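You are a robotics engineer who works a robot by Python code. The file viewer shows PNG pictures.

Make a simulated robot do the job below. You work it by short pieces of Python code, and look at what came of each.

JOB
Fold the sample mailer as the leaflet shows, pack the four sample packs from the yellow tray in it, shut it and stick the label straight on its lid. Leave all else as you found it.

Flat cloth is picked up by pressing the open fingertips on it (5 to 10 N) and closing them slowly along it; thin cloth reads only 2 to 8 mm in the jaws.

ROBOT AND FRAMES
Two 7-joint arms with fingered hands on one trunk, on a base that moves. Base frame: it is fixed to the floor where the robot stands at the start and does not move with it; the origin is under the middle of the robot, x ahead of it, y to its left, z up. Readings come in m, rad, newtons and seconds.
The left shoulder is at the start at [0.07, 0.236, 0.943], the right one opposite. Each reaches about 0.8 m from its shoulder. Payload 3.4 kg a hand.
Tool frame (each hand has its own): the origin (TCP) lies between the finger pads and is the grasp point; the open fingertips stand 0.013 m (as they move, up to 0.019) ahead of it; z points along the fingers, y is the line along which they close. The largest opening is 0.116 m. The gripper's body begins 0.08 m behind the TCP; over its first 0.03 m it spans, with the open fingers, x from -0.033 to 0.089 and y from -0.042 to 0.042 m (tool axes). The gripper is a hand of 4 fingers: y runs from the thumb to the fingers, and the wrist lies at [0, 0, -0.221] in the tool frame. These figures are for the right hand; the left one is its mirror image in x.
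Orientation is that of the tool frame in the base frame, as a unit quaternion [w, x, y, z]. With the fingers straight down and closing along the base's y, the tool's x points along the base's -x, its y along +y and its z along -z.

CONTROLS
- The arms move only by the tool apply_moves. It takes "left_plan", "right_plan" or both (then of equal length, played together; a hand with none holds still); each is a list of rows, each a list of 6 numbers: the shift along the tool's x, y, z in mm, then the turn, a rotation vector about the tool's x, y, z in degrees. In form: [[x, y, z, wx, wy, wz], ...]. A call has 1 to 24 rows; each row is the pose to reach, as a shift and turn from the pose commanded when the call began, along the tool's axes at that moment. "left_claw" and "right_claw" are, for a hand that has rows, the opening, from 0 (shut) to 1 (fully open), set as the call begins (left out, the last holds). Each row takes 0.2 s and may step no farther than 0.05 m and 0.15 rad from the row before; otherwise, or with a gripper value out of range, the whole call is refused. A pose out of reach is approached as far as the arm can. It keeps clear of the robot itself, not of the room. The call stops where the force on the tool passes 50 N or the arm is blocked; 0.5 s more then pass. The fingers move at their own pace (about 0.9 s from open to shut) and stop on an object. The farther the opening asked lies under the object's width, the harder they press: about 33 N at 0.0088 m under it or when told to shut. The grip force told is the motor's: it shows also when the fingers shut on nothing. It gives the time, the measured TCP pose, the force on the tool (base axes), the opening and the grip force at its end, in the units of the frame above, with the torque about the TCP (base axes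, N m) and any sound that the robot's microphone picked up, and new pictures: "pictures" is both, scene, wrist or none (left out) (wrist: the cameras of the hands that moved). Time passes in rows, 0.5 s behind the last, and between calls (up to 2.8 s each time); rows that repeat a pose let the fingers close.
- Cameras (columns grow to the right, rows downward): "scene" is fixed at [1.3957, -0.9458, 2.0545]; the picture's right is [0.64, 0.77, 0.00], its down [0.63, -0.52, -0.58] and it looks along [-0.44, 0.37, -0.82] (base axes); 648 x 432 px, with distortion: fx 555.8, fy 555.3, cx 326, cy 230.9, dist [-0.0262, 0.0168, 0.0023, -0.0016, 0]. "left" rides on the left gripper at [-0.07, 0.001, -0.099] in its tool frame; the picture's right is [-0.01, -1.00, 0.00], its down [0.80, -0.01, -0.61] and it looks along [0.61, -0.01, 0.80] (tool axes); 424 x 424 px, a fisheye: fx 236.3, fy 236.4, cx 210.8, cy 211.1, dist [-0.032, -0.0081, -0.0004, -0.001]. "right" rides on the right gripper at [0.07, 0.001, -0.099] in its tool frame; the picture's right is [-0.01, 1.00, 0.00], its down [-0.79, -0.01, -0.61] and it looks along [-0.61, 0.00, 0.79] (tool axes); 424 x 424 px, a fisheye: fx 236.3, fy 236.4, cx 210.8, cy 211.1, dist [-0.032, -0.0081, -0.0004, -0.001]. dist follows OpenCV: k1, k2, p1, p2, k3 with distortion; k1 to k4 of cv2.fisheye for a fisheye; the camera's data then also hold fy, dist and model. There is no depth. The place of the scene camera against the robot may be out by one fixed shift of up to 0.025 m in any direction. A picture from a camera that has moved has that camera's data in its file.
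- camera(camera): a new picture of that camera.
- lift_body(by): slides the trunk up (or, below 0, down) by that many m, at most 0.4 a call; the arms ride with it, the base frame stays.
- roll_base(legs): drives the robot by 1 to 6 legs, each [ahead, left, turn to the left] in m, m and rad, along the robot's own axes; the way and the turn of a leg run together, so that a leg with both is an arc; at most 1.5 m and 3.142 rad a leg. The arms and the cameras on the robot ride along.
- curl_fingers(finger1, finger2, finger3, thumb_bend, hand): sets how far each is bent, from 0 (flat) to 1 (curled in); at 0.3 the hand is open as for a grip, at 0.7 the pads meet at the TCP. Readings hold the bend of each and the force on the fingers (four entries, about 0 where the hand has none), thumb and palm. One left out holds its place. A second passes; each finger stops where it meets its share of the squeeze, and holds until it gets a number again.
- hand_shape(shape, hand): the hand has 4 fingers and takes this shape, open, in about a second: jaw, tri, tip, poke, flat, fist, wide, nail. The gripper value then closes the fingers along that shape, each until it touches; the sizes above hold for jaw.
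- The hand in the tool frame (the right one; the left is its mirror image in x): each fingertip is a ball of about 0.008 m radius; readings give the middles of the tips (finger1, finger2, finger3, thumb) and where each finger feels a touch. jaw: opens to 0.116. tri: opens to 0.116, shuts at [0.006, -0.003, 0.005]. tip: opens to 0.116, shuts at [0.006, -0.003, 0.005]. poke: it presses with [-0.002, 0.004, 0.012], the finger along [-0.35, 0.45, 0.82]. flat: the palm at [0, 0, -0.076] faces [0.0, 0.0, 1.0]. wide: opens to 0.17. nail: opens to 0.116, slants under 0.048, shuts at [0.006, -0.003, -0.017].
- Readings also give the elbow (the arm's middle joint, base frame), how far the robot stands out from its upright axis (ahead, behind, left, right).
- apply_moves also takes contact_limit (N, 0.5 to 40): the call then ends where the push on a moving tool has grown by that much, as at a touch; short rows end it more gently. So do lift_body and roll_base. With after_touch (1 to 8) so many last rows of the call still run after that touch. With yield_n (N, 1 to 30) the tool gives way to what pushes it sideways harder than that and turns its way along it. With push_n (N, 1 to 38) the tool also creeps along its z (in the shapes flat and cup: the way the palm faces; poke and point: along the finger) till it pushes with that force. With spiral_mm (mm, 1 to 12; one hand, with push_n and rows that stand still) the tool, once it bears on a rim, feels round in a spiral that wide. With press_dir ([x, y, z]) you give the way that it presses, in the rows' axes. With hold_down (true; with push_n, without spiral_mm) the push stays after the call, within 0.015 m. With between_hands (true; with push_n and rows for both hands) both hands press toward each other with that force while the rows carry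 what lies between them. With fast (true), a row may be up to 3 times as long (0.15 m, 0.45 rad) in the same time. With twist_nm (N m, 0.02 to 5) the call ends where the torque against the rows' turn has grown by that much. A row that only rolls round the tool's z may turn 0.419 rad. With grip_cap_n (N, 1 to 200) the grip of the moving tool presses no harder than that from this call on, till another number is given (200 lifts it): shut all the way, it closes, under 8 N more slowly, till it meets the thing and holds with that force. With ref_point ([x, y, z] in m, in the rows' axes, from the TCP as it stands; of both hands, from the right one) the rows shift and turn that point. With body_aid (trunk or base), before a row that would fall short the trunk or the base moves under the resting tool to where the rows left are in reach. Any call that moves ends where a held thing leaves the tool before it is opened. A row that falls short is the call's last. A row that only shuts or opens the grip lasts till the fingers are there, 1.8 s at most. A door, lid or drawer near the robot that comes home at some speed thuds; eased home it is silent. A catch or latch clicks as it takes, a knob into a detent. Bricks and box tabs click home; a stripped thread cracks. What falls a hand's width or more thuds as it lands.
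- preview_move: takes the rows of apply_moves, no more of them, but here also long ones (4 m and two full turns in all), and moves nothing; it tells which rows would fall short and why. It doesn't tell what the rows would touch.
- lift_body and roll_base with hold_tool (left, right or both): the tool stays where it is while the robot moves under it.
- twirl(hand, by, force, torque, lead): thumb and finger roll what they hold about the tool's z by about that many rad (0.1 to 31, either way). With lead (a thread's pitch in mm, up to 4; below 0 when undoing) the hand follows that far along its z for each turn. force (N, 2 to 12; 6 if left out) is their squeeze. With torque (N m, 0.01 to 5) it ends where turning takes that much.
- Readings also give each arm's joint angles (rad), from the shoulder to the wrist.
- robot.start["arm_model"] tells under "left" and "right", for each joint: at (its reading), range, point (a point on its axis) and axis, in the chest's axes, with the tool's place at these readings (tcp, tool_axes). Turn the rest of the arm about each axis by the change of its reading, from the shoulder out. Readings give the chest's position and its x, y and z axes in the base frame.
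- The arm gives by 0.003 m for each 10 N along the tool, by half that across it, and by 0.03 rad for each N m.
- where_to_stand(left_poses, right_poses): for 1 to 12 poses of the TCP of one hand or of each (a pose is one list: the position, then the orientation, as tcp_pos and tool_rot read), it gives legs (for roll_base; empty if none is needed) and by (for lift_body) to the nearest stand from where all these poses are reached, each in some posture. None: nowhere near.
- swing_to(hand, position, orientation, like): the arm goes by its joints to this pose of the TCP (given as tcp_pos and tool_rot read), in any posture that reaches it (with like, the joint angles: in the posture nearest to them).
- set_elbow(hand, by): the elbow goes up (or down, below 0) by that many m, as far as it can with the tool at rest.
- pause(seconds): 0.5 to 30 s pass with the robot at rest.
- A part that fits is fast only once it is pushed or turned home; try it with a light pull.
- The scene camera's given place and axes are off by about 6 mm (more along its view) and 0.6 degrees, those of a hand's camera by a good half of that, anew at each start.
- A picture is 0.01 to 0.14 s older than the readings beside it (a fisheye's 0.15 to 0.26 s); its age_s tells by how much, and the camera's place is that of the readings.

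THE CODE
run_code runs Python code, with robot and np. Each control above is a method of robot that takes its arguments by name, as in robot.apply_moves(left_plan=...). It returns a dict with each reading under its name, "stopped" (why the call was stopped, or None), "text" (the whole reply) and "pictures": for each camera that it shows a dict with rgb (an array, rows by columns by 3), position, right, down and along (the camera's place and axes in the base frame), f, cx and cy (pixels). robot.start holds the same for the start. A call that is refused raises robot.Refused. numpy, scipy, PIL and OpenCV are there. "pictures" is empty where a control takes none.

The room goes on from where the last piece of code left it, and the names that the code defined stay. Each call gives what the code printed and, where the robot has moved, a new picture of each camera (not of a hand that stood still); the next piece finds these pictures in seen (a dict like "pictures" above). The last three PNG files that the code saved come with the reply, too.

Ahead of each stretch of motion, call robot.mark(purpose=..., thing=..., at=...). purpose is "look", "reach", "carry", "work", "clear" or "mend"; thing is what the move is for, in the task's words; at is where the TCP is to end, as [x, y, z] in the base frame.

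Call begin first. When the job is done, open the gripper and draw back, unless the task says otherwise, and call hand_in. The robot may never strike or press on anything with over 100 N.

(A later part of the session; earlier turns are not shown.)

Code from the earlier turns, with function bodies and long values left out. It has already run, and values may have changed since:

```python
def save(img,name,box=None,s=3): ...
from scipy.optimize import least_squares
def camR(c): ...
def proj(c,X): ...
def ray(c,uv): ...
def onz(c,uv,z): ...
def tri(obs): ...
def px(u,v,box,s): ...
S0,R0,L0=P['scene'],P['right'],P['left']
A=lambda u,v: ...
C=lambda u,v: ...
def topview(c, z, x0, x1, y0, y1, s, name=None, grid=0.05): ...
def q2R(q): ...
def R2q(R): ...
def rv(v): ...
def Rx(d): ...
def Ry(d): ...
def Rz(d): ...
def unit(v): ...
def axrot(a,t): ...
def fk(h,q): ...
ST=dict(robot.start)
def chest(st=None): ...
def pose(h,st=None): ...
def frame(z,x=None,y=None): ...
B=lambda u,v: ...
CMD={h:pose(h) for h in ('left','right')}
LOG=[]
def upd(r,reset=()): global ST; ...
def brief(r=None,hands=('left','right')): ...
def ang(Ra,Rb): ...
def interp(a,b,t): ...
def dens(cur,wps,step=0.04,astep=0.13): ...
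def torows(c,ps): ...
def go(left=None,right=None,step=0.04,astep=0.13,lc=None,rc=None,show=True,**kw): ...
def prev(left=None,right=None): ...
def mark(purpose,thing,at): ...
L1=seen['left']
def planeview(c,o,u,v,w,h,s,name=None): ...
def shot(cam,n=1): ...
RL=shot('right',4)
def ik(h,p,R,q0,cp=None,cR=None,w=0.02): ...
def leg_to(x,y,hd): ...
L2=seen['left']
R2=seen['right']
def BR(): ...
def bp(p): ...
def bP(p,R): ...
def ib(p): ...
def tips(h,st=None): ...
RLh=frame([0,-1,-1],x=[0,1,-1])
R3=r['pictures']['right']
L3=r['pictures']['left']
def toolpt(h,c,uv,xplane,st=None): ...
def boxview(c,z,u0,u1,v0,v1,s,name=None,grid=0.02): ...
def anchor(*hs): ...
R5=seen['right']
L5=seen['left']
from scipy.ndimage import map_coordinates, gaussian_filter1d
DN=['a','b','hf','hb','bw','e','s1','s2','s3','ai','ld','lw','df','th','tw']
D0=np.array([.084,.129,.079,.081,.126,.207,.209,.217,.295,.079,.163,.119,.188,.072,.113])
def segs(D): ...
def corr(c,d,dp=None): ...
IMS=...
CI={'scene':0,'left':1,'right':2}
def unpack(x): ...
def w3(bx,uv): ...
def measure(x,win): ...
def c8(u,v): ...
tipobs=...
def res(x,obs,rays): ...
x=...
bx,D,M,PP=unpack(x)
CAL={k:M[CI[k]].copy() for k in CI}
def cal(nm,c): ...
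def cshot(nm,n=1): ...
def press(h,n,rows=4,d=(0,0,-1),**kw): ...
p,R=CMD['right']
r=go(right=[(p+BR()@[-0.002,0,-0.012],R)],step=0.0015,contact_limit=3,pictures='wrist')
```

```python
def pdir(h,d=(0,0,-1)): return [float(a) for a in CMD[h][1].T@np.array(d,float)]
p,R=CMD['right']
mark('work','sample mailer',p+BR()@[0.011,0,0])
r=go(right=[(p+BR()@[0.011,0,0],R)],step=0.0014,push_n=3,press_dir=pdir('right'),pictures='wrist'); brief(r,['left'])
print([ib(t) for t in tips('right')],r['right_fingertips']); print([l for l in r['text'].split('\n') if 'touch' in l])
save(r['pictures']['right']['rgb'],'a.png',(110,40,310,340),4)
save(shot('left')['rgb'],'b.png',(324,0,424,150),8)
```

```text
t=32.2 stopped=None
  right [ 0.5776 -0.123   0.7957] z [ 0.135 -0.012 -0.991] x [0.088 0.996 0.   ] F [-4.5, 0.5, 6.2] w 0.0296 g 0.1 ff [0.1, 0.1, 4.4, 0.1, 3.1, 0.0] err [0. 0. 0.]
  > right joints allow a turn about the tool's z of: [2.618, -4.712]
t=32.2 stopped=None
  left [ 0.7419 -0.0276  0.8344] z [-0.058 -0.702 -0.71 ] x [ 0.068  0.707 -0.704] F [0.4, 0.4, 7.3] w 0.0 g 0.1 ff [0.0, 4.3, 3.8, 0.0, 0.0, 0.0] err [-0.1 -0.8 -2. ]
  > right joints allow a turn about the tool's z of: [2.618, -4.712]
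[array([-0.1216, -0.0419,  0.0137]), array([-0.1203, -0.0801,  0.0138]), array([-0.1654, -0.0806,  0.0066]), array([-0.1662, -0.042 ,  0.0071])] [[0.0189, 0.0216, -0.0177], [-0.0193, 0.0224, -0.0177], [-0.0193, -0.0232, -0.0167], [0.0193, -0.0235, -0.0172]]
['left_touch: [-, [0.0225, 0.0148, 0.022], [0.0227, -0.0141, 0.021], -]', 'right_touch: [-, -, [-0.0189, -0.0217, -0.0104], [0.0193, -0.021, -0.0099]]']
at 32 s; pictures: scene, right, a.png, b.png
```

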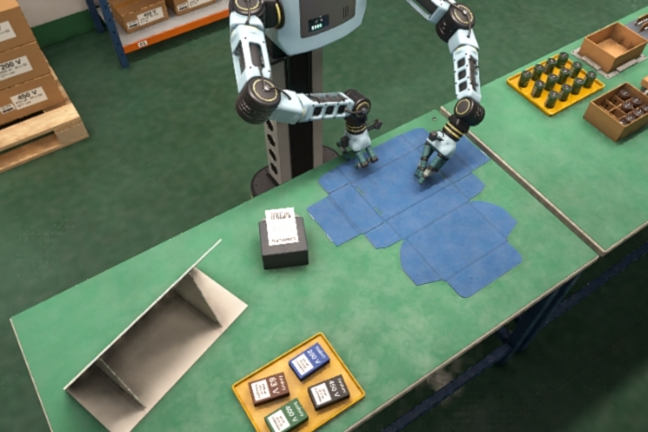

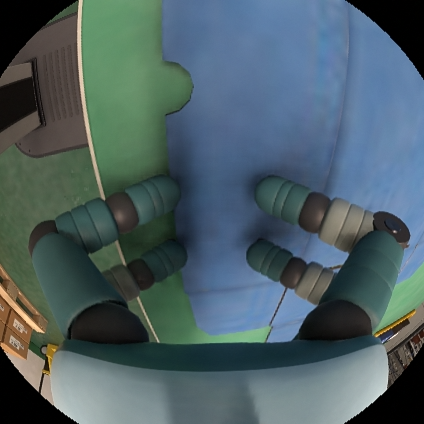

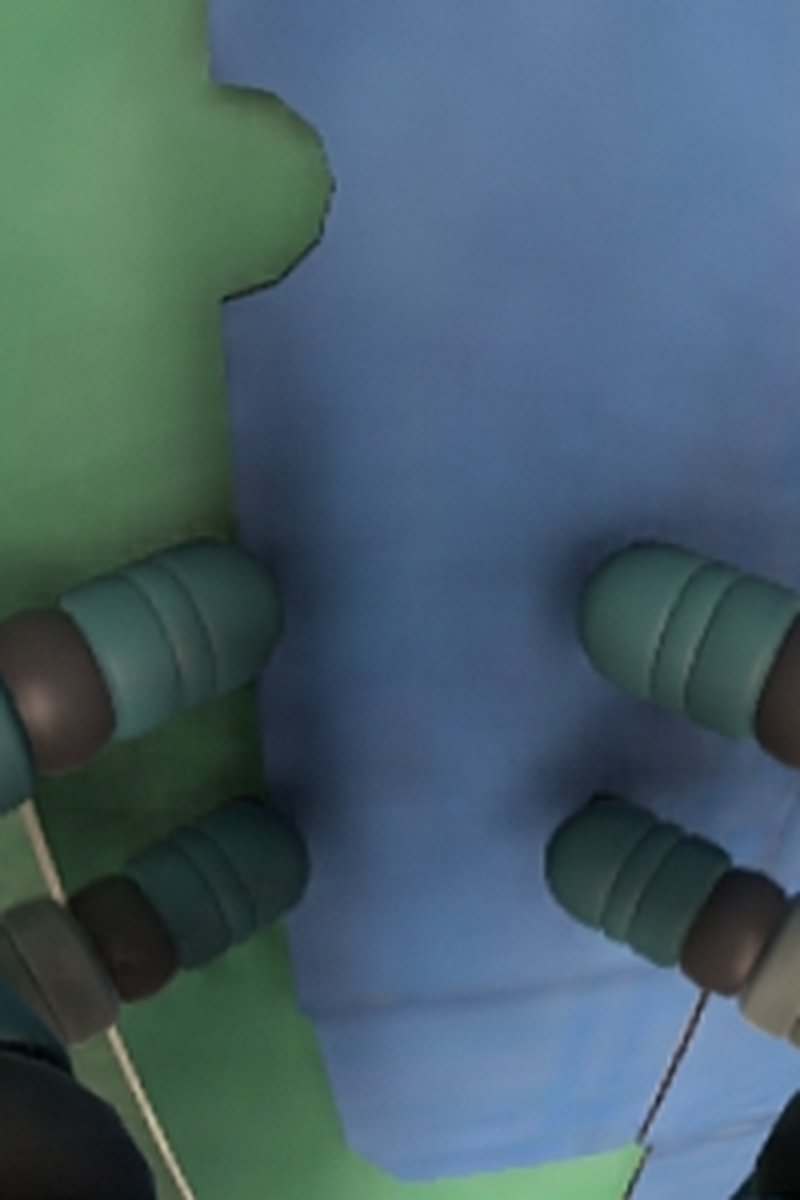

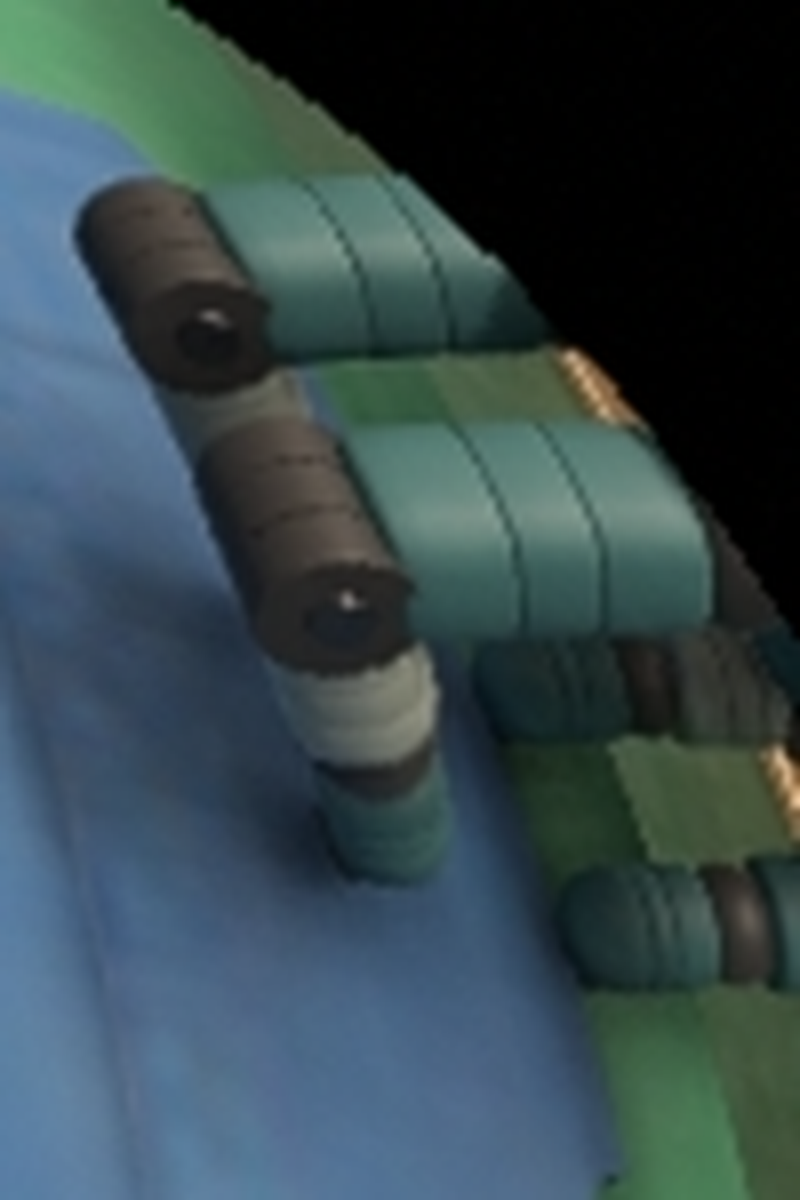

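```python
p,R=CMD['right']
mark('work','sample mailer',p+BR()@[0.002,0,0.010])
r=go(right=[(p+BR()@[0.0005,0,0.003],R),(p+BR()@[0.002,0,0.010],R)],step=0.0012,pictures='wrist'); brief(r,['left'])
print([ib(t) for t in tips('right')],r['right_fingertips']); print([l for l in r['text'].split('\n') if 'touch' in l])
save(r['pictures']['right']['rgb'],'a.png',(110,40,310,340),4)
save(shot('left')['rgb'],'b.png',(324,0,424,150),8)
```

```text
t=34.6 stopped=None
  right [ 0.5813 -0.1234  0.804 ] z [ 0.135 -0.012 -0.991] x [0.091 0.996 0.001] F [0.2, -0.2, 0.4] w 0.0292 g 0.1 ff [0.0, 0.1, 0.1, 0.0, 0.1, 0.0] err [ 1.7 -0.2 -1.7]
  > right joints allow a turn about the tool's z of: [2.618, -4.712]
t=34.6 stopped=None
  left [ 0.7436 -0.027   0.8354] z [-0.059 -0.703 -0.709] x [ 0.064  0.706 -0.705] F [0.6, 1.0, 6.6] w 0.0 g 0.0 ff [0.0, 0.1, 6.4, 0.1, 0.1, 0.0] err [ 1.6 -0.2 -1. ]
  > right joints allow a turn about the tool's z of: [2.618, -4.712]
[array([-0.1178, -0.042 ,  0.022 ]), array([-0.1167, -0.0802,  0.0221]), array([-0.1605, -0.0806,  0.0161]), array([-0.1622, -0.0423,  0.0156])] [[0.0189, 0.0216, -0.0177], [-0.0193, 0.0224, -0.0177], [-0.0193, -0.0218, -0.0177], [0.019, -0.0233, -0.0174]]
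['left_touch: [-, -, [0.0225, -0.0128, 0.021], -]']
at 35 s; pictures: scene, right, a.png, b.png
```

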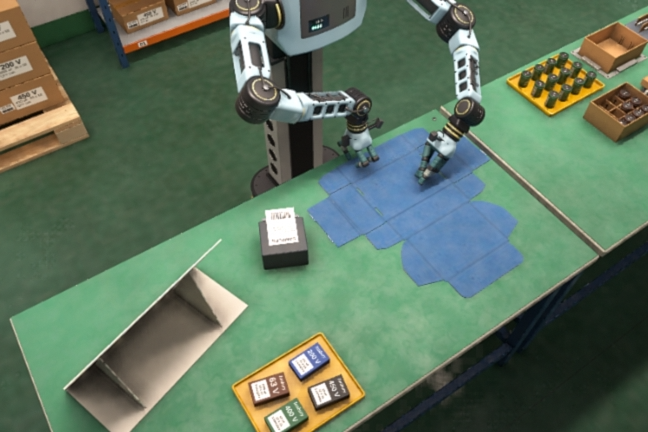

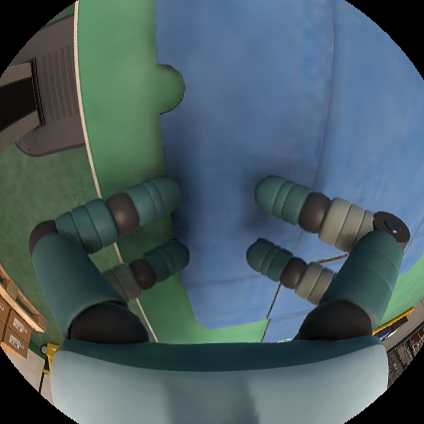

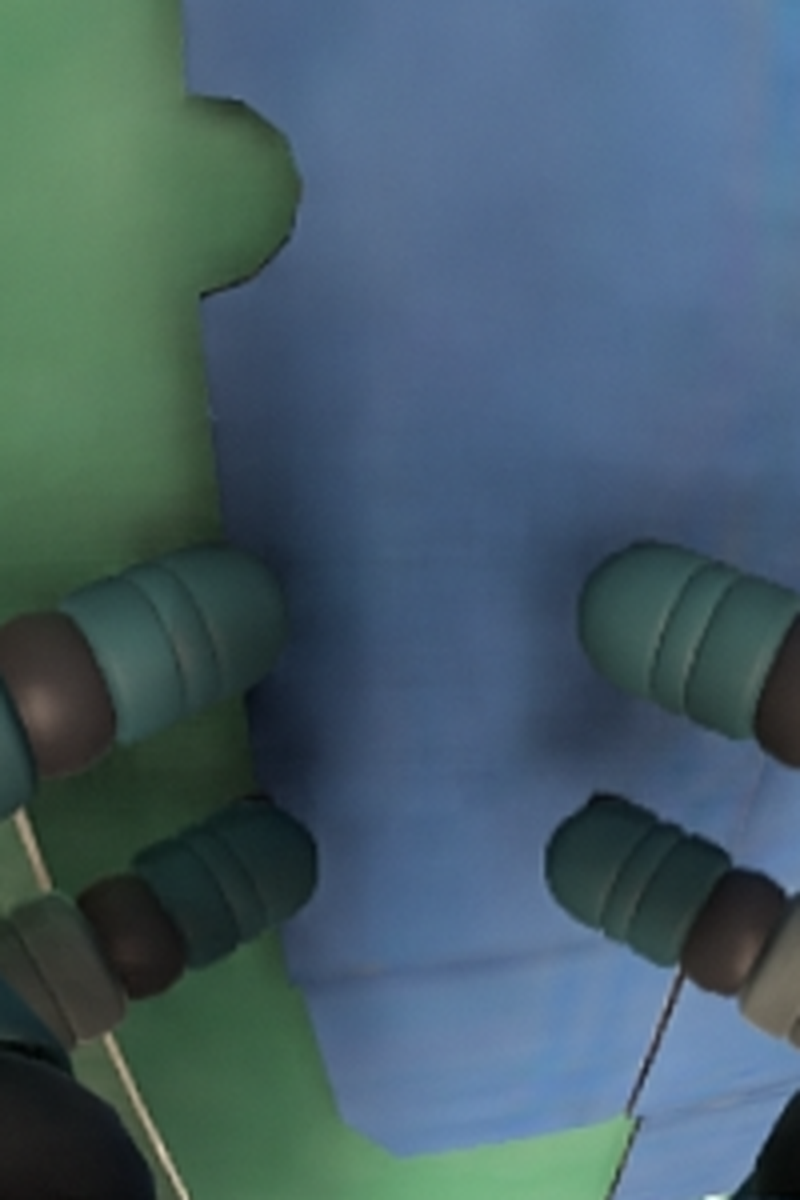

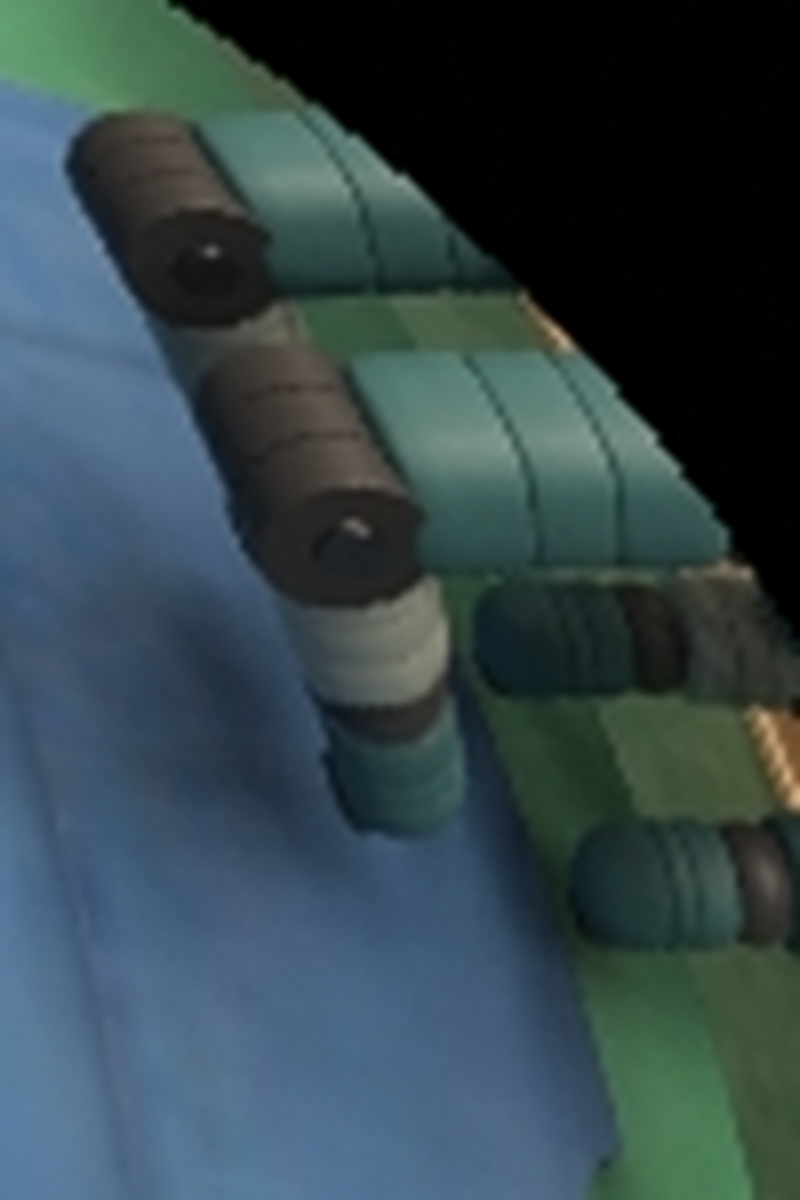

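```python
S1=cshot('scene',2)
boxview(S1,0.0,-0.26,0.42,-0.60,0.40,1400,'a.png',0.05)
boxview(cal('left',L2),0.0,-0.26,0.2,-0.60,0.40,1400,'b.png',0.05)
def rframe(phi,yaw=0):  # right hand pointing forward, pitched down by phi, camera to the inner side
    return Rz(yaw)@frame([np.cos(np.radians(phi)),0,-np.sin(np.radians(phi))],x=[0,1,0])
T=[('right','cage0',[-0.12,-0.06,-0.01],rframe(35)),('right','cage0y',[-0.12,-0.06,-0.01],rframe(40,25)),('right','cage90',[-0.083,-0.06,0.04],rframe(80)),('right','cage120',[-0.05,-0.06,0.03],rframe(100)),
('right','lift',[-0.06,-0.0,0.16],rframe(90)),('left','lid',[0.19,0.13,0.03],frame([0.6,-1,-0.35],x=[0,0,-1])),('left','lidup',[0.06,0.08,0.13],frame([0.3,-1,-0.4],x=[0,0,-1])),
('right','side',[-0.075,-0.19,-0.01],rframe(35,10)),('right','side90',[0,-0.14,0.06],frame([0,1,-0.5],x=[0,0,1])),('right','roll',[0,-0.1,0.02],frame([0,-0.4,-1],x=[0,1,0]))]
for d in(0.39,0.45,0.50):
    out=[]
    for h,k,p,R in T:
        q,e,a,m,pts=ik(h,p,R,ST[h+'_joint angles'],np.array([-d,0,0.392]),np.eye(3)); out.append('%s:%s'%(k,'%.2f'%m if e<0.003 and a<0.02 else 'X%.0f'%(e*1000)))
    print(d,out)
```

```text
0.39 ['cage0:0.37', 'cage0y:0.19', 'cage90:0.25', 'cage120:0.59', 'lift:0.48', 'lid:0.79', 'lidup:0.57', 'side:0.19', 'side90:0.75', 'roll:0.44']
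0.45 ['cage0:0.41', 'cage0y:0.26', 'cage90:0.43', 'cage120:0.58', 'lift:0.57', 'lid:0.66', 'lidup:0.82', 'side:0.27', 'side90:0.78', 'roll:0.44']
0.5 ['cage0:0.47', 'cage0y:0.35', 'cage90:0.61', 'cage120:0.57', 'lift:0.55', 'lid:X22', 'lidup:0.97', 'side:0.37', 'side90:0.69', 'roll:0.44']
at 35 s; pictures: a.png, b.png
```

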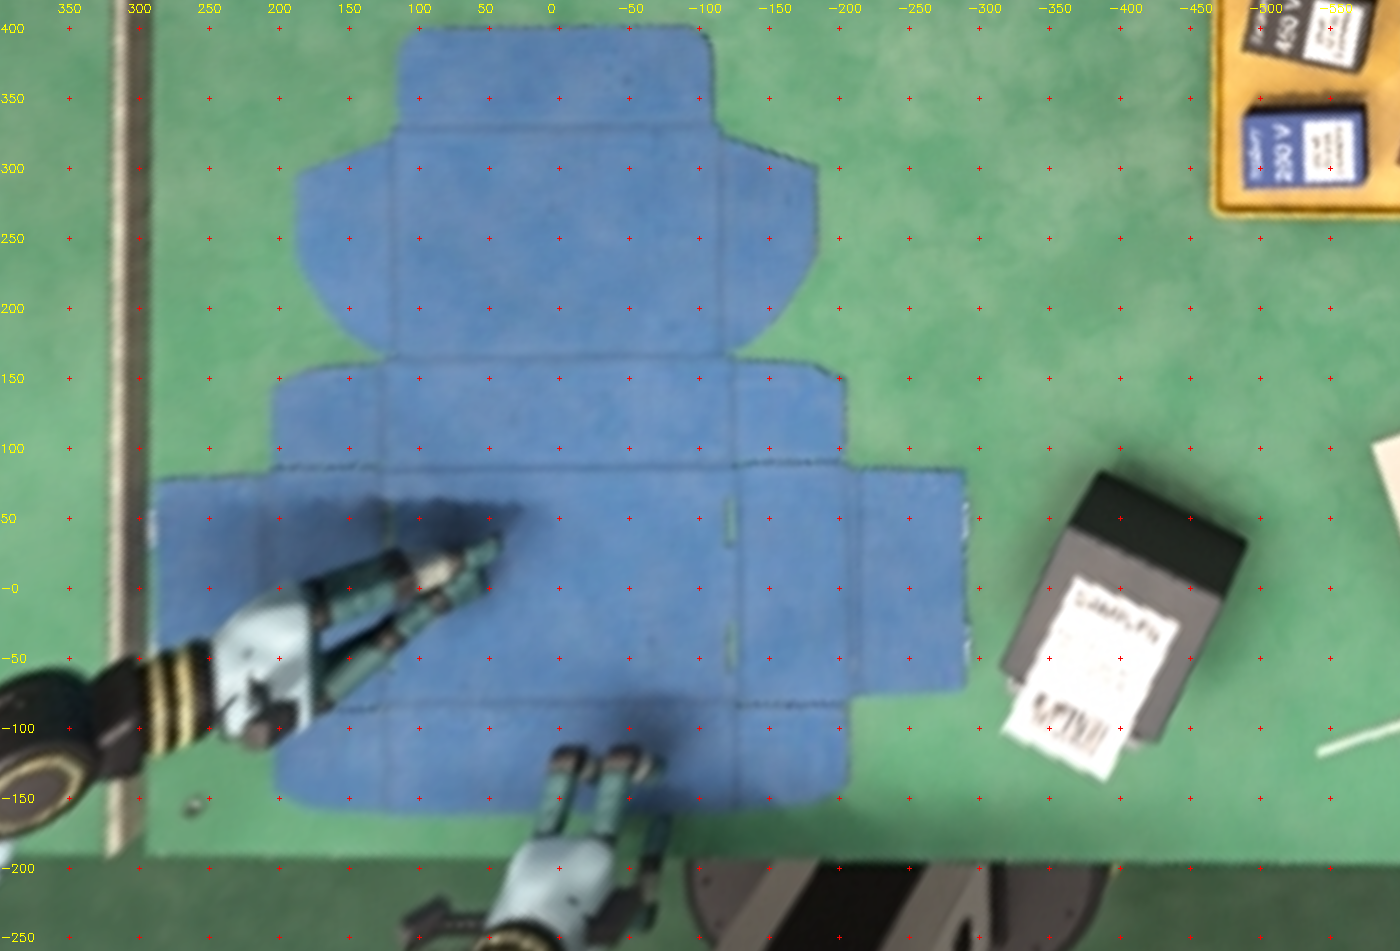

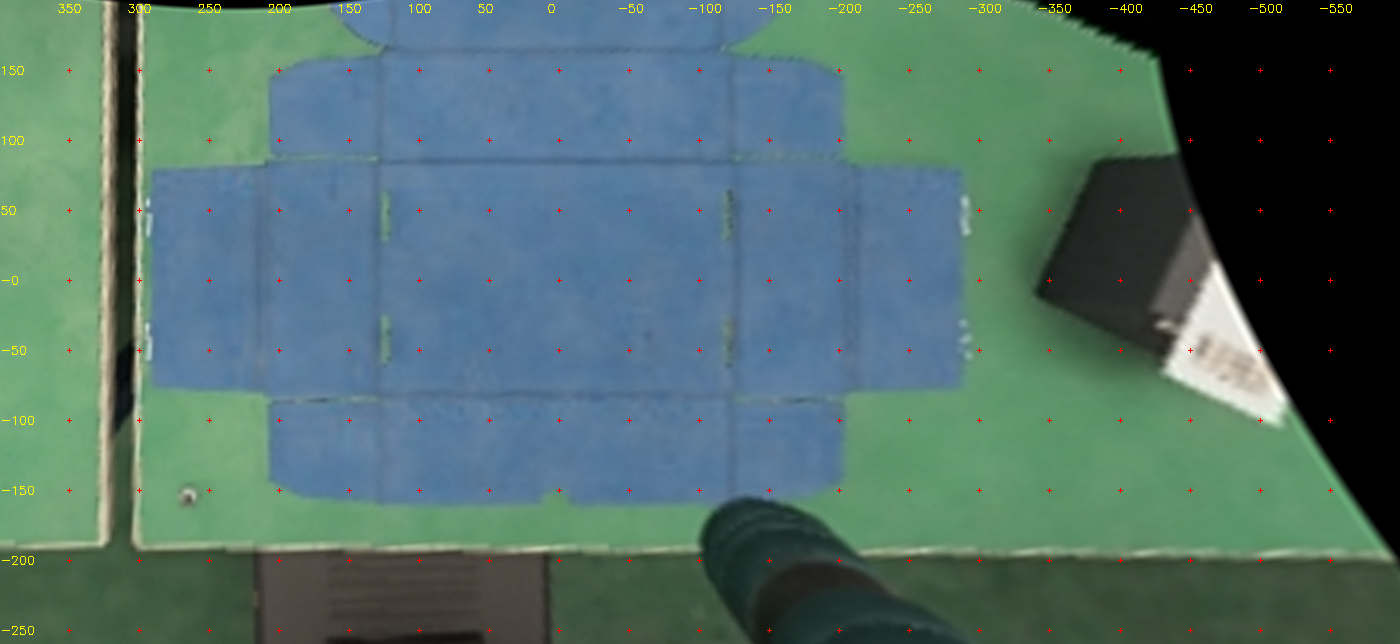

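```python
mark('clear','sample mailer',bp([-0.19,-0.10,0.06]))
r=go(right=[bP([-0.19,-0.10,0.06],rframe(65))],step=0.03,show=False)
p,R=pose('left'); anchor('left')
mark('carry','sample mailer',p+BR()@[-0.137,-0.040,0])
r=go(left=[(p+BR()@[-0.062,-0.034,0],R),(p+BR()@[-0.09,-0.039,0],R),(p+BR()@[-0.137,-0.040,0],R)],step=0.009,push_n=7,press_dir=pdir('left'),hold_down=True); brief(r,['right'])
print([ib(t) for t in tips('left')])
boxview(cshot('scene'),0.0,-0.36,0.32,-0.60,0.40,1400,'a.png',0.05);
```

```text
t=40.1 stopped=None
  left [ 0.6041 -0.0533  0.8348] z [-0.06  -0.703 -0.709] x [ 0.067  0.706 -0.705] F [2.1, 0.3, 5.6] w 0.0 g 0.0 ff [0.1, 0.0, 5.9, 0.1, 0.0, 0.0] err [0. 0. 0.]
  > left joints allow a turn about the tool's z of: [3.665, -2.967]
t=40.1 stopped=None
  right [ 0.5261 -0.1572  0.8601] z [ 0.424 -0.044 -0.905] x [ 0.101  0.995 -0.   ] F [-0.6, 0.3, -0.4] w 0.0297 g 0.2 ff [0.0, 0.0, 0.0, 0.0, 0.1, 0.0] err [ 1.8 -0.3 -2.4]
  > left joints allow a turn about the tool's z of: [3.665, -2.967]
[array([-0.0893, -0.0126,  0.0354]), array([-0.1118,  0.0161,  0.0109]), array([-0.1287,  0.0152,  0.0096]), array([-0.1003, -0.0031,  0.0445])]
at 40 s; pictures: scene, right, left, a.png
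```

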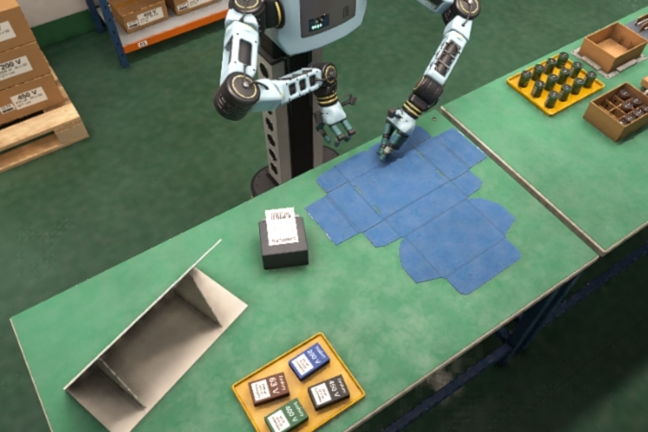

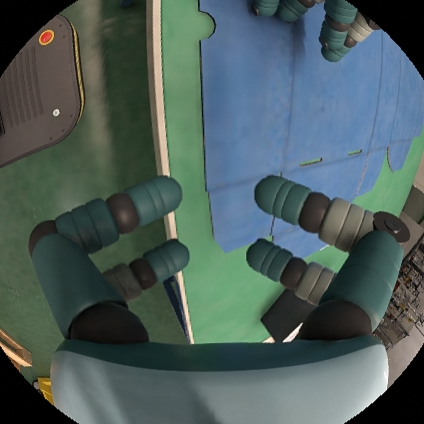

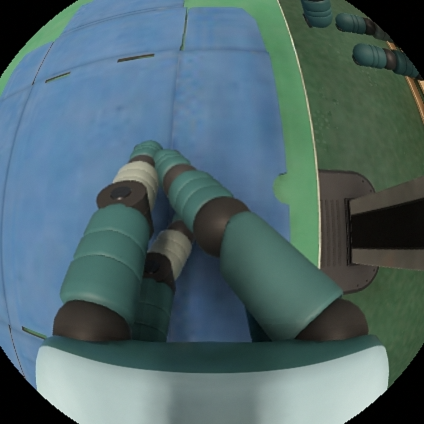

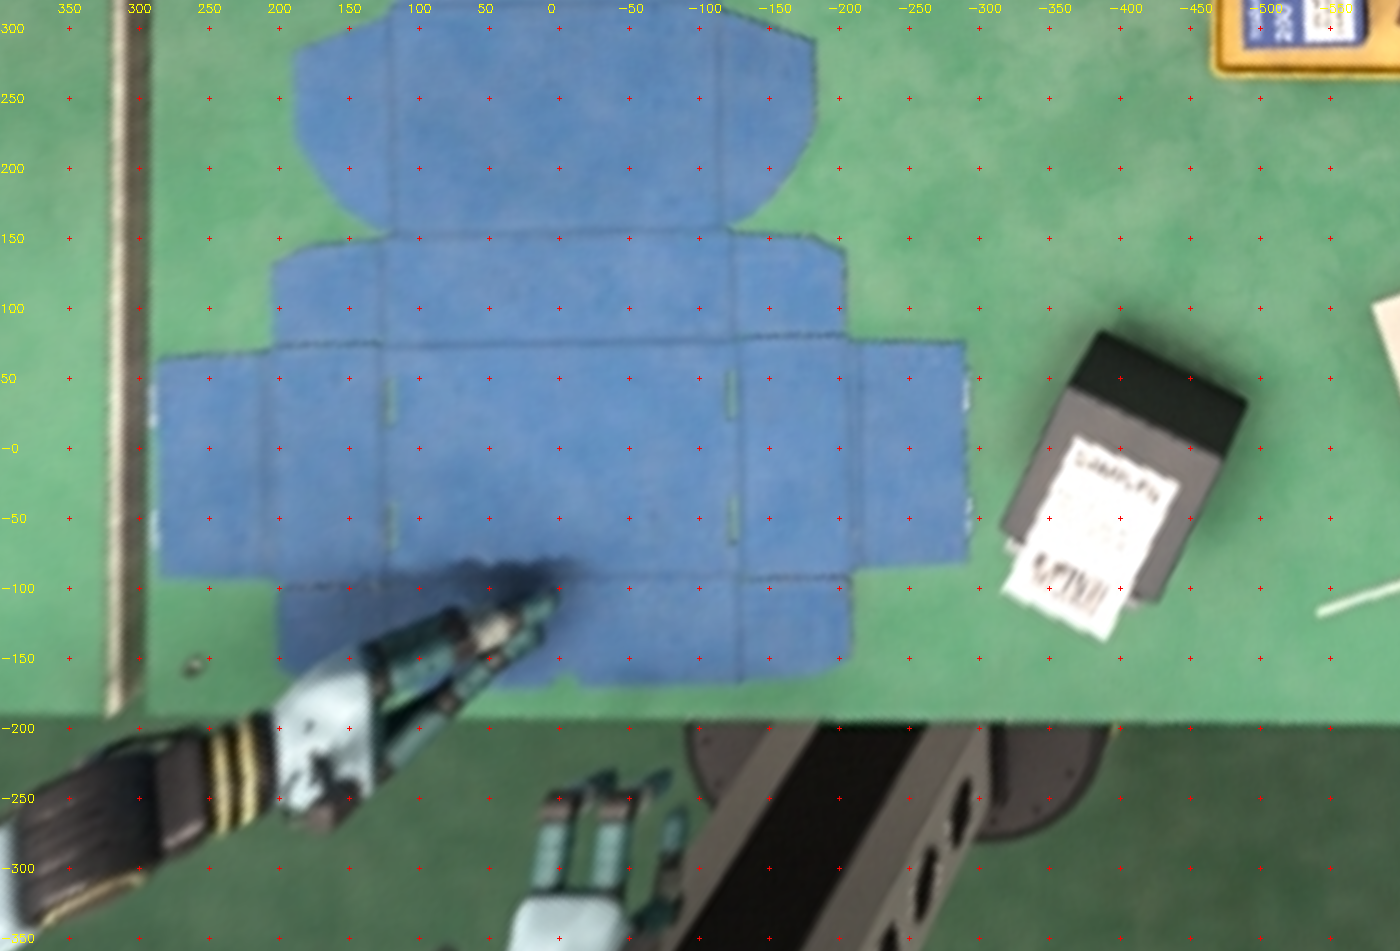

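```python
def sframe(side,el,yaw=0):
    # hand comes from its own side (side=+1 left, -1 right), pointing inward and down by el, camera on top; yaw>0 turns the fingers forward
    e=np.radians(el); z=np.array([0,-side*np.cos(e),-np.sin(e)]); up=np.array([0,-side*np.sin(e),np.cos(e)])
    return Rz(side*yaw)@frame(z,x=-side*up)
def at(pt,R,off): return bP(np.array(pt,float)-R@np.array(off,float),R)
p,R=CMD['left']
mark('mend','sample mailer',bp([-0.045,0.0,0.03]))
r=go(left=[(p+[0,0,0.025],R)],step=0.025,show=False)
r=upd(robot.hand_shape(shape='jaw',hand='left'))
RLd=sframe(1,18)
w=[at([-0.045,0.012,0.022],RLd,[0.019,0,0.005])]
prev(left=w)
r=go(left=w,lc=0.22,step=0.02,astep=0.09)
print([ib(t) for t in tips('left')],r['left_fingertips'])
```

```text
every row is in reach
left fingertips at the last pose, as now bent (base frame): [[0.74, -0.078, 0.857], [0.741, -0.068, 0.821], [0.614, -0.054, 0.821], [0.613, -0.066, 0.857]]
t=43.5 stopped=None
  left [ 0.6765 -0.0615  0.8405] z [-0.105 -0.946 -0.307] x [ 0.032  0.306 -0.952] F [-0.1, -0.4, 0.5] w 0.028 g 4.6 ff [0.0, 0.0, 0.0, 0.0, 0.0, 0.0] err [-3.1 -0.6 -3.6]
  > left joints allow a turn about the tool's z of: [2.967, -3.316]
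[array([-0.0272, -0.0003,  0.0538]), array([-0.0262,  0.0122,  0.019 ]), array([-0.0698,  0.0118,  0.0185]), array([-0.0682,  0.001 ,  0.055 ])] [[-0.0182, 0.0209, 0.0047], [0.0188, 0.0218, 0.0035], [0.0191, -0.0217, 0.0045], [-0.019, -0.0201, 0.0035]]
at 44 s; pictures: scene, left
```

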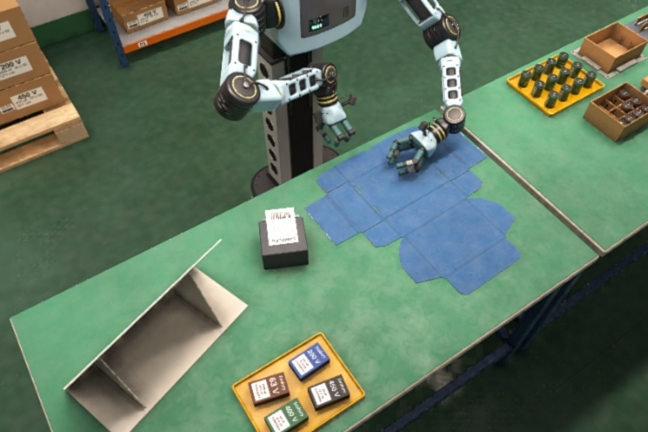

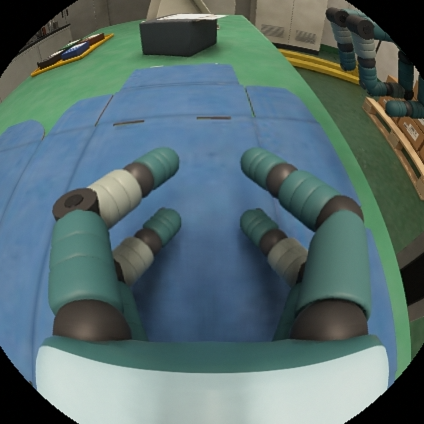

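```python
def touch(r=None):
    r=r or ST; print([l for l in r['text'].split('\n') if '_touch' in l])
mark('work','sample mailer',bp([-0.045,0.01,0.028]))
r=press('left',6,rows=5,hold_down=True); touch(); print(r['left_fingertips'],[ib(t) for t in tips('left')])
```

```text
t=45.0 stopped=None
  left [ 0.678  -0.0623  0.8326] z [-0.104 -0.945 -0.309] x [ 0.033  0.307 -0.951] F [-0.1, -0.6, -0.1] w 0.0261 g 0.1 ff [0.1, 0.0, 0.0, 0.0, 0.0, 0.0] err [0. 0. 0.]
  > left joints allow a turn about the tool's z of: [2.967, -3.316]
[]
[[-0.0182, 0.0209, 0.0047], [0.0186, 0.0206, 0.0044], [0.0189, -0.0213, 0.0046], [-0.0197, -0.021, 0.0056]] [array([-0.0256, -0.001 ,  0.0459]), array([-0.0259,  0.0107,  0.011 ]), array([-0.0678,  0.011 ,  0.0107]), array([-0.0675, -0.0019,  0.0471])]
at 45 s; pictures: scene, left
```

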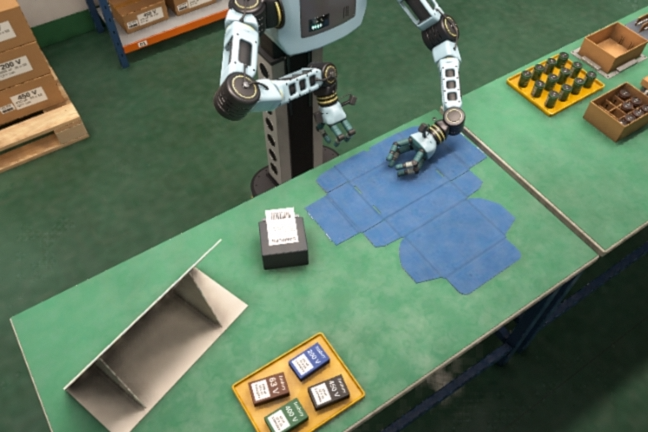

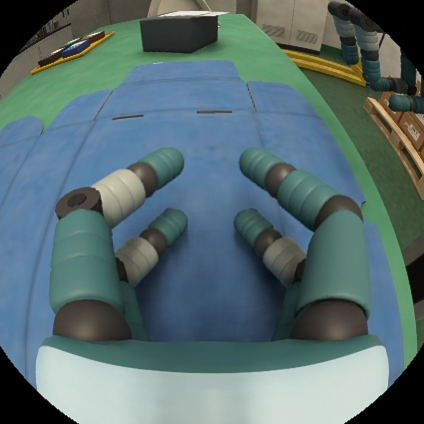

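```python
anchor('left'); p,R=CMD['left']
mark('carry','sample mailer',p+BR()@[-0.131,-0.040,0])
r=go(left=[(p,R)]*4+[(p+BR()@[-0.051,-0.034,0],R),(p+BR()@[-0.08,-0.039,0],R),(p+BR()@[-0.131,-0.040,0],R)],step=0.009,push_n=6,press_dir=pdir('left'),hold_down=True); touch()
print([ib(t) for t in tips('left')],r['left_fingertips'])
boxview(cshot('scene'),0.0,-0.36,0.32,-0.60,0.40,1400,'a.png',0.05);
```

```text
t=49.8 stopped=None
  left [ 0.5447 -0.0881  0.8291] z [-0.098 -0.946 -0.308] x [ 0.041  0.305 -0.951] F [2.6, -0.6, 6.6] w 0.0263 g 0.0 ff [0.0, 7.3, 0.0, 0.0, 0.0, 0.1] err [0. 0. 0.]
  > left joints allow a turn about the tool's z of: [3.142, -3.491]
['left_touch: [-, [0.023, 0.0251, 0.0133], -, -]']
[array([-0.1558, -0.0398,  0.0426]), array([-0.1522, -0.0296,  0.0073]), array([-0.1977, -0.028 ,  0.007 ]), array([-0.1978, -0.0408,  0.0434])] [[-0.0182, 0.0209, 0.0047], [0.0186, 0.0242, 0.0059], [0.0189, -0.0213, 0.0046], [-0.0197, -0.021, 0.0056]]
at 50 s; pictures: scene, left, a.png
```

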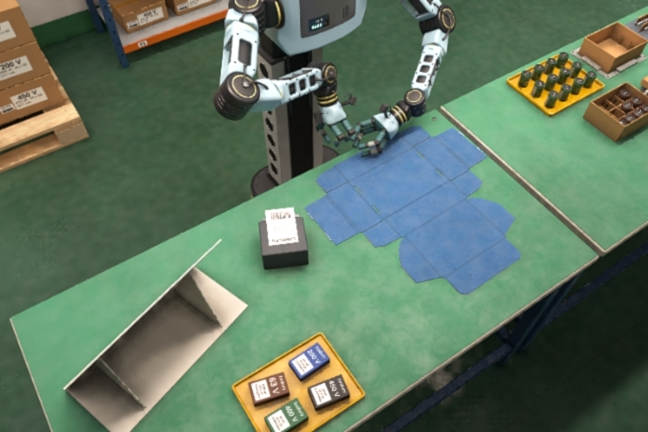

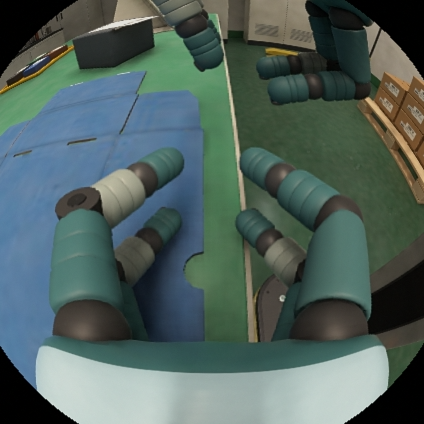

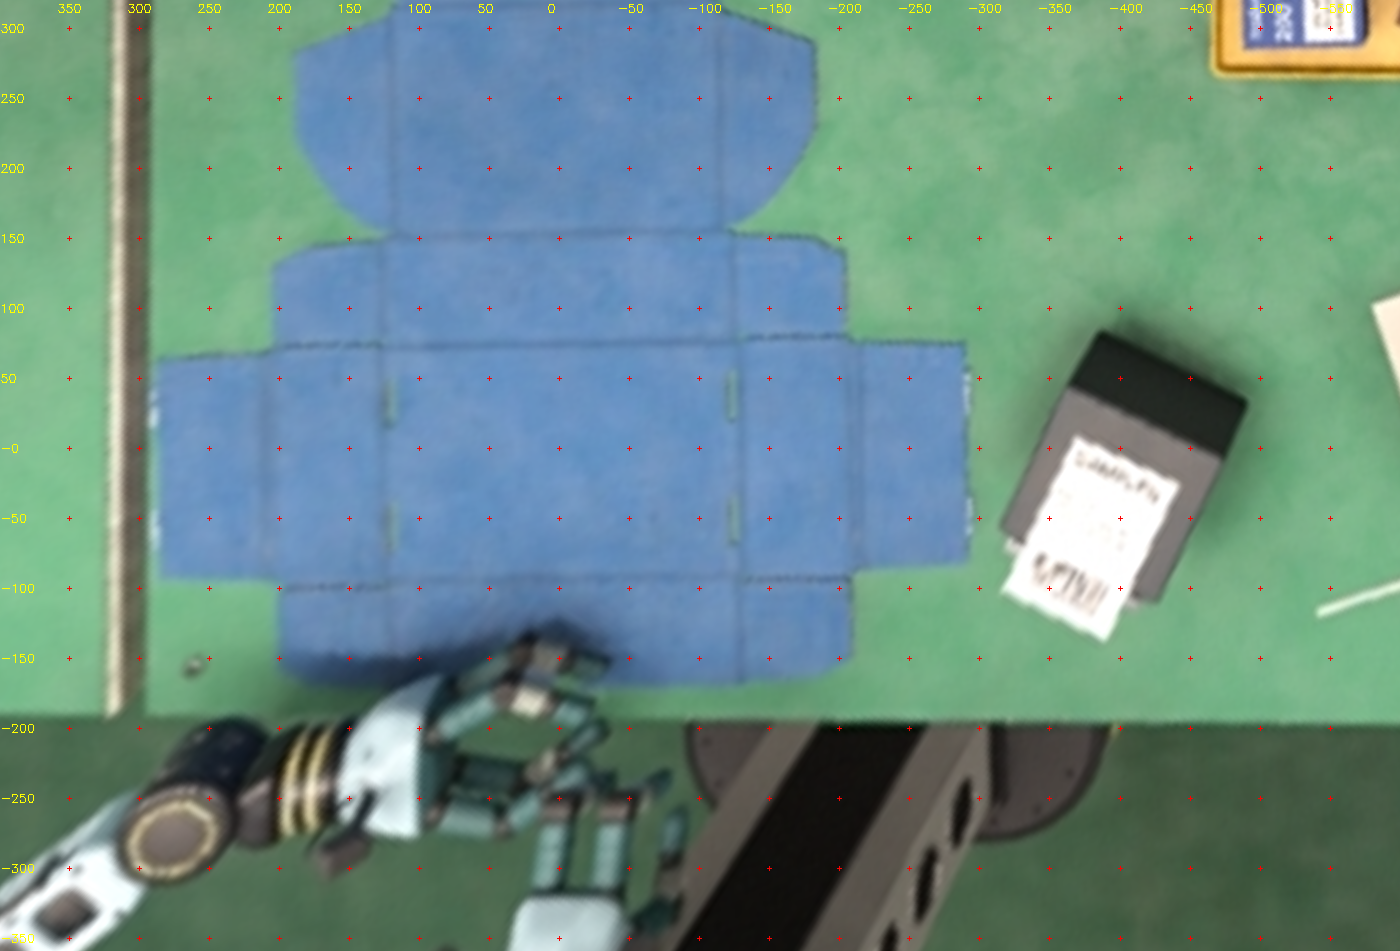

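```python
anchor('left'); p,R=CMD['left']
Lhov=at([-0.028,0.05,0.028],RLd,[0.019,0,0.005])
UP=np.array([0,0.066,0.005])
Rp=rframe(45)
Rw=[at([-0.125,-0.055,0.075],Rp,UP),at([-0.125,-0.055,0.016],Rp,UP)]
mark('mend','sample mailer',Rw[1][0])
r=go(left=[(p+[0,0,0.018],R),Lhov],lc=0.09,step=0.025,show=False)
prev(right=Rw+[at([-0.183,-0.055,0.009],Rp,UP),at([-0.20,-0.055,0.0],rframe(32),[0,0,-0.0175])])
print(ib(CMD['right'][0]),[ib(w[0]) for w in Rw])
```

```text
every row is in reach
right fingertips at the last pose, as now bent (base frame): [[0.534, -0.093, 0.819], [0.53, -0.131, 0.819], [0.508, -0.129, 0.781], [0.51, -0.091, 0.781]]
[-0.19 -0.1   0.06] [array([-0.1752, -0.055 ,  0.0319]), array([-0.1752, -0.055 , -0.0271])]
at 52 s; pictures: scene, left
```

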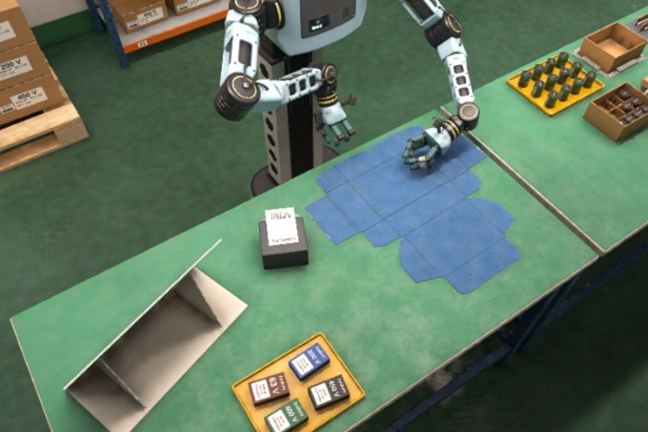

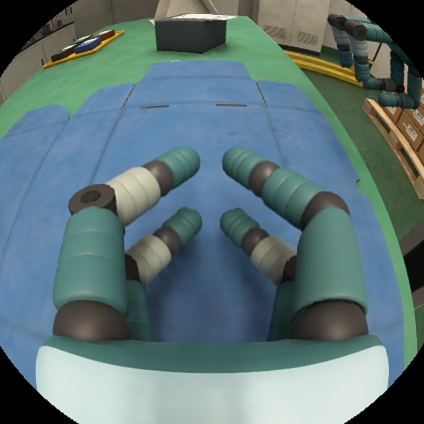

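```python
mark('reach','sample mailer',Rw[1][0])
r=go(right=Rw,rc=1.0,step=[0.015,0.02],astep=0.08,show=False)
print([ib(t) for t in tips('right')])
r=press('right',5,rows=7); touch(); print(r['right_fingertips'],[ib(t) for t in tips('right')])
```

```text
[array([-0.1254, -0.0353,  0.0144]), array([-0.1256, -0.074 ,  0.0142]), array([-0.2176, -0.074 , -0.0804]), array([-0.2177, -0.036 , -0.0795])]
t=56.0 stopped=None
  right [ 0.5441 -0.1127  0.765 ] z [ 0.707 -0.074 -0.703] x [ 0.101  0.995 -0.004] F [-0.3, 0.9, 1.6] w 0.1156 g 0.1 ff [0.7, 0.8, 0.0, 0.1, 0.0, 0.0] err [0. 0. 0.]
  > right joints allow a turn about the tool's z of: [2.269, -5.585]
['right_touch: [[0.0183, 0.0623, 0.0085], [-0.0189, 0.0618, 0.009], -, -]']
[[0.0191, 0.0665, 0.0036], [-0.0193, 0.0673, 0.0037], [-0.0194, -0.0663, 0.0056], [0.0186, -0.0657, 0.0048]] [array([-0.1254, -0.0349,  0.0072]), array([-0.1248, -0.0733,  0.0078]), array([-0.2174, -0.0736, -0.0885]), array([-0.2174, -0.0356, -0.0877])]
at 56 s; pictures: scene, right
```

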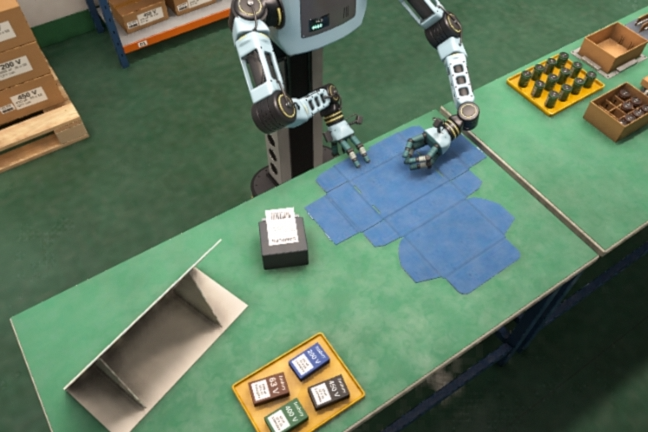

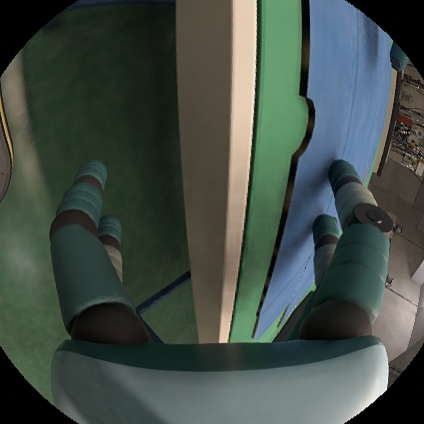

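```python
p,R=CMD['right']
mark('carry','sample mailer',p+BR()@[-0.056,0,0])
r=go(right=[(p,R)]+[(p+BR()@[-0.056,0,0],R)],step=0.006,push_n=5,press_dir=pdir('right'),pictures='wrist'); touch()
print([ib(t) for t in tips('right')],r['right_fingertips'])
boxview(cshot('scene'),0.0,-0.36,0.36,-0.50,0.40,1400,'a.png',0.05);
```

```text
t=58.7 stopped=None
  right [ 0.4905 -0.1075  0.7652] z [ 0.711 -0.073 -0.699] x [ 0.101  0.995 -0.   ] F [1.3, 0.4, 6.6] w 0.1162 g 0.1 ff [3.0, 3.0, 0.0, 0.0, 0.0, 0.1] err [0. 0. 0.]
  > right joints allow a turn about the tool's z of: [2.269, -5.585]
['right_touch: [[0.0182, 0.0616, 0.0089], [-0.019, 0.0618, 0.0094], -, -]']
[array([-0.1795, -0.0352,  0.0077]), array([-0.1789, -0.0736,  0.0082]), array([-0.2709, -0.0736, -0.0886]), array([-0.271 , -0.0356, -0.0876])] [[0.0191, 0.0665, 0.0036], [-0.0193, 0.0673, 0.0037], [-0.0194, -0.0663, 0.0056], [0.0186, -0.0657, 0.0048]]
at 59 s; pictures: scene, right, a.png
```

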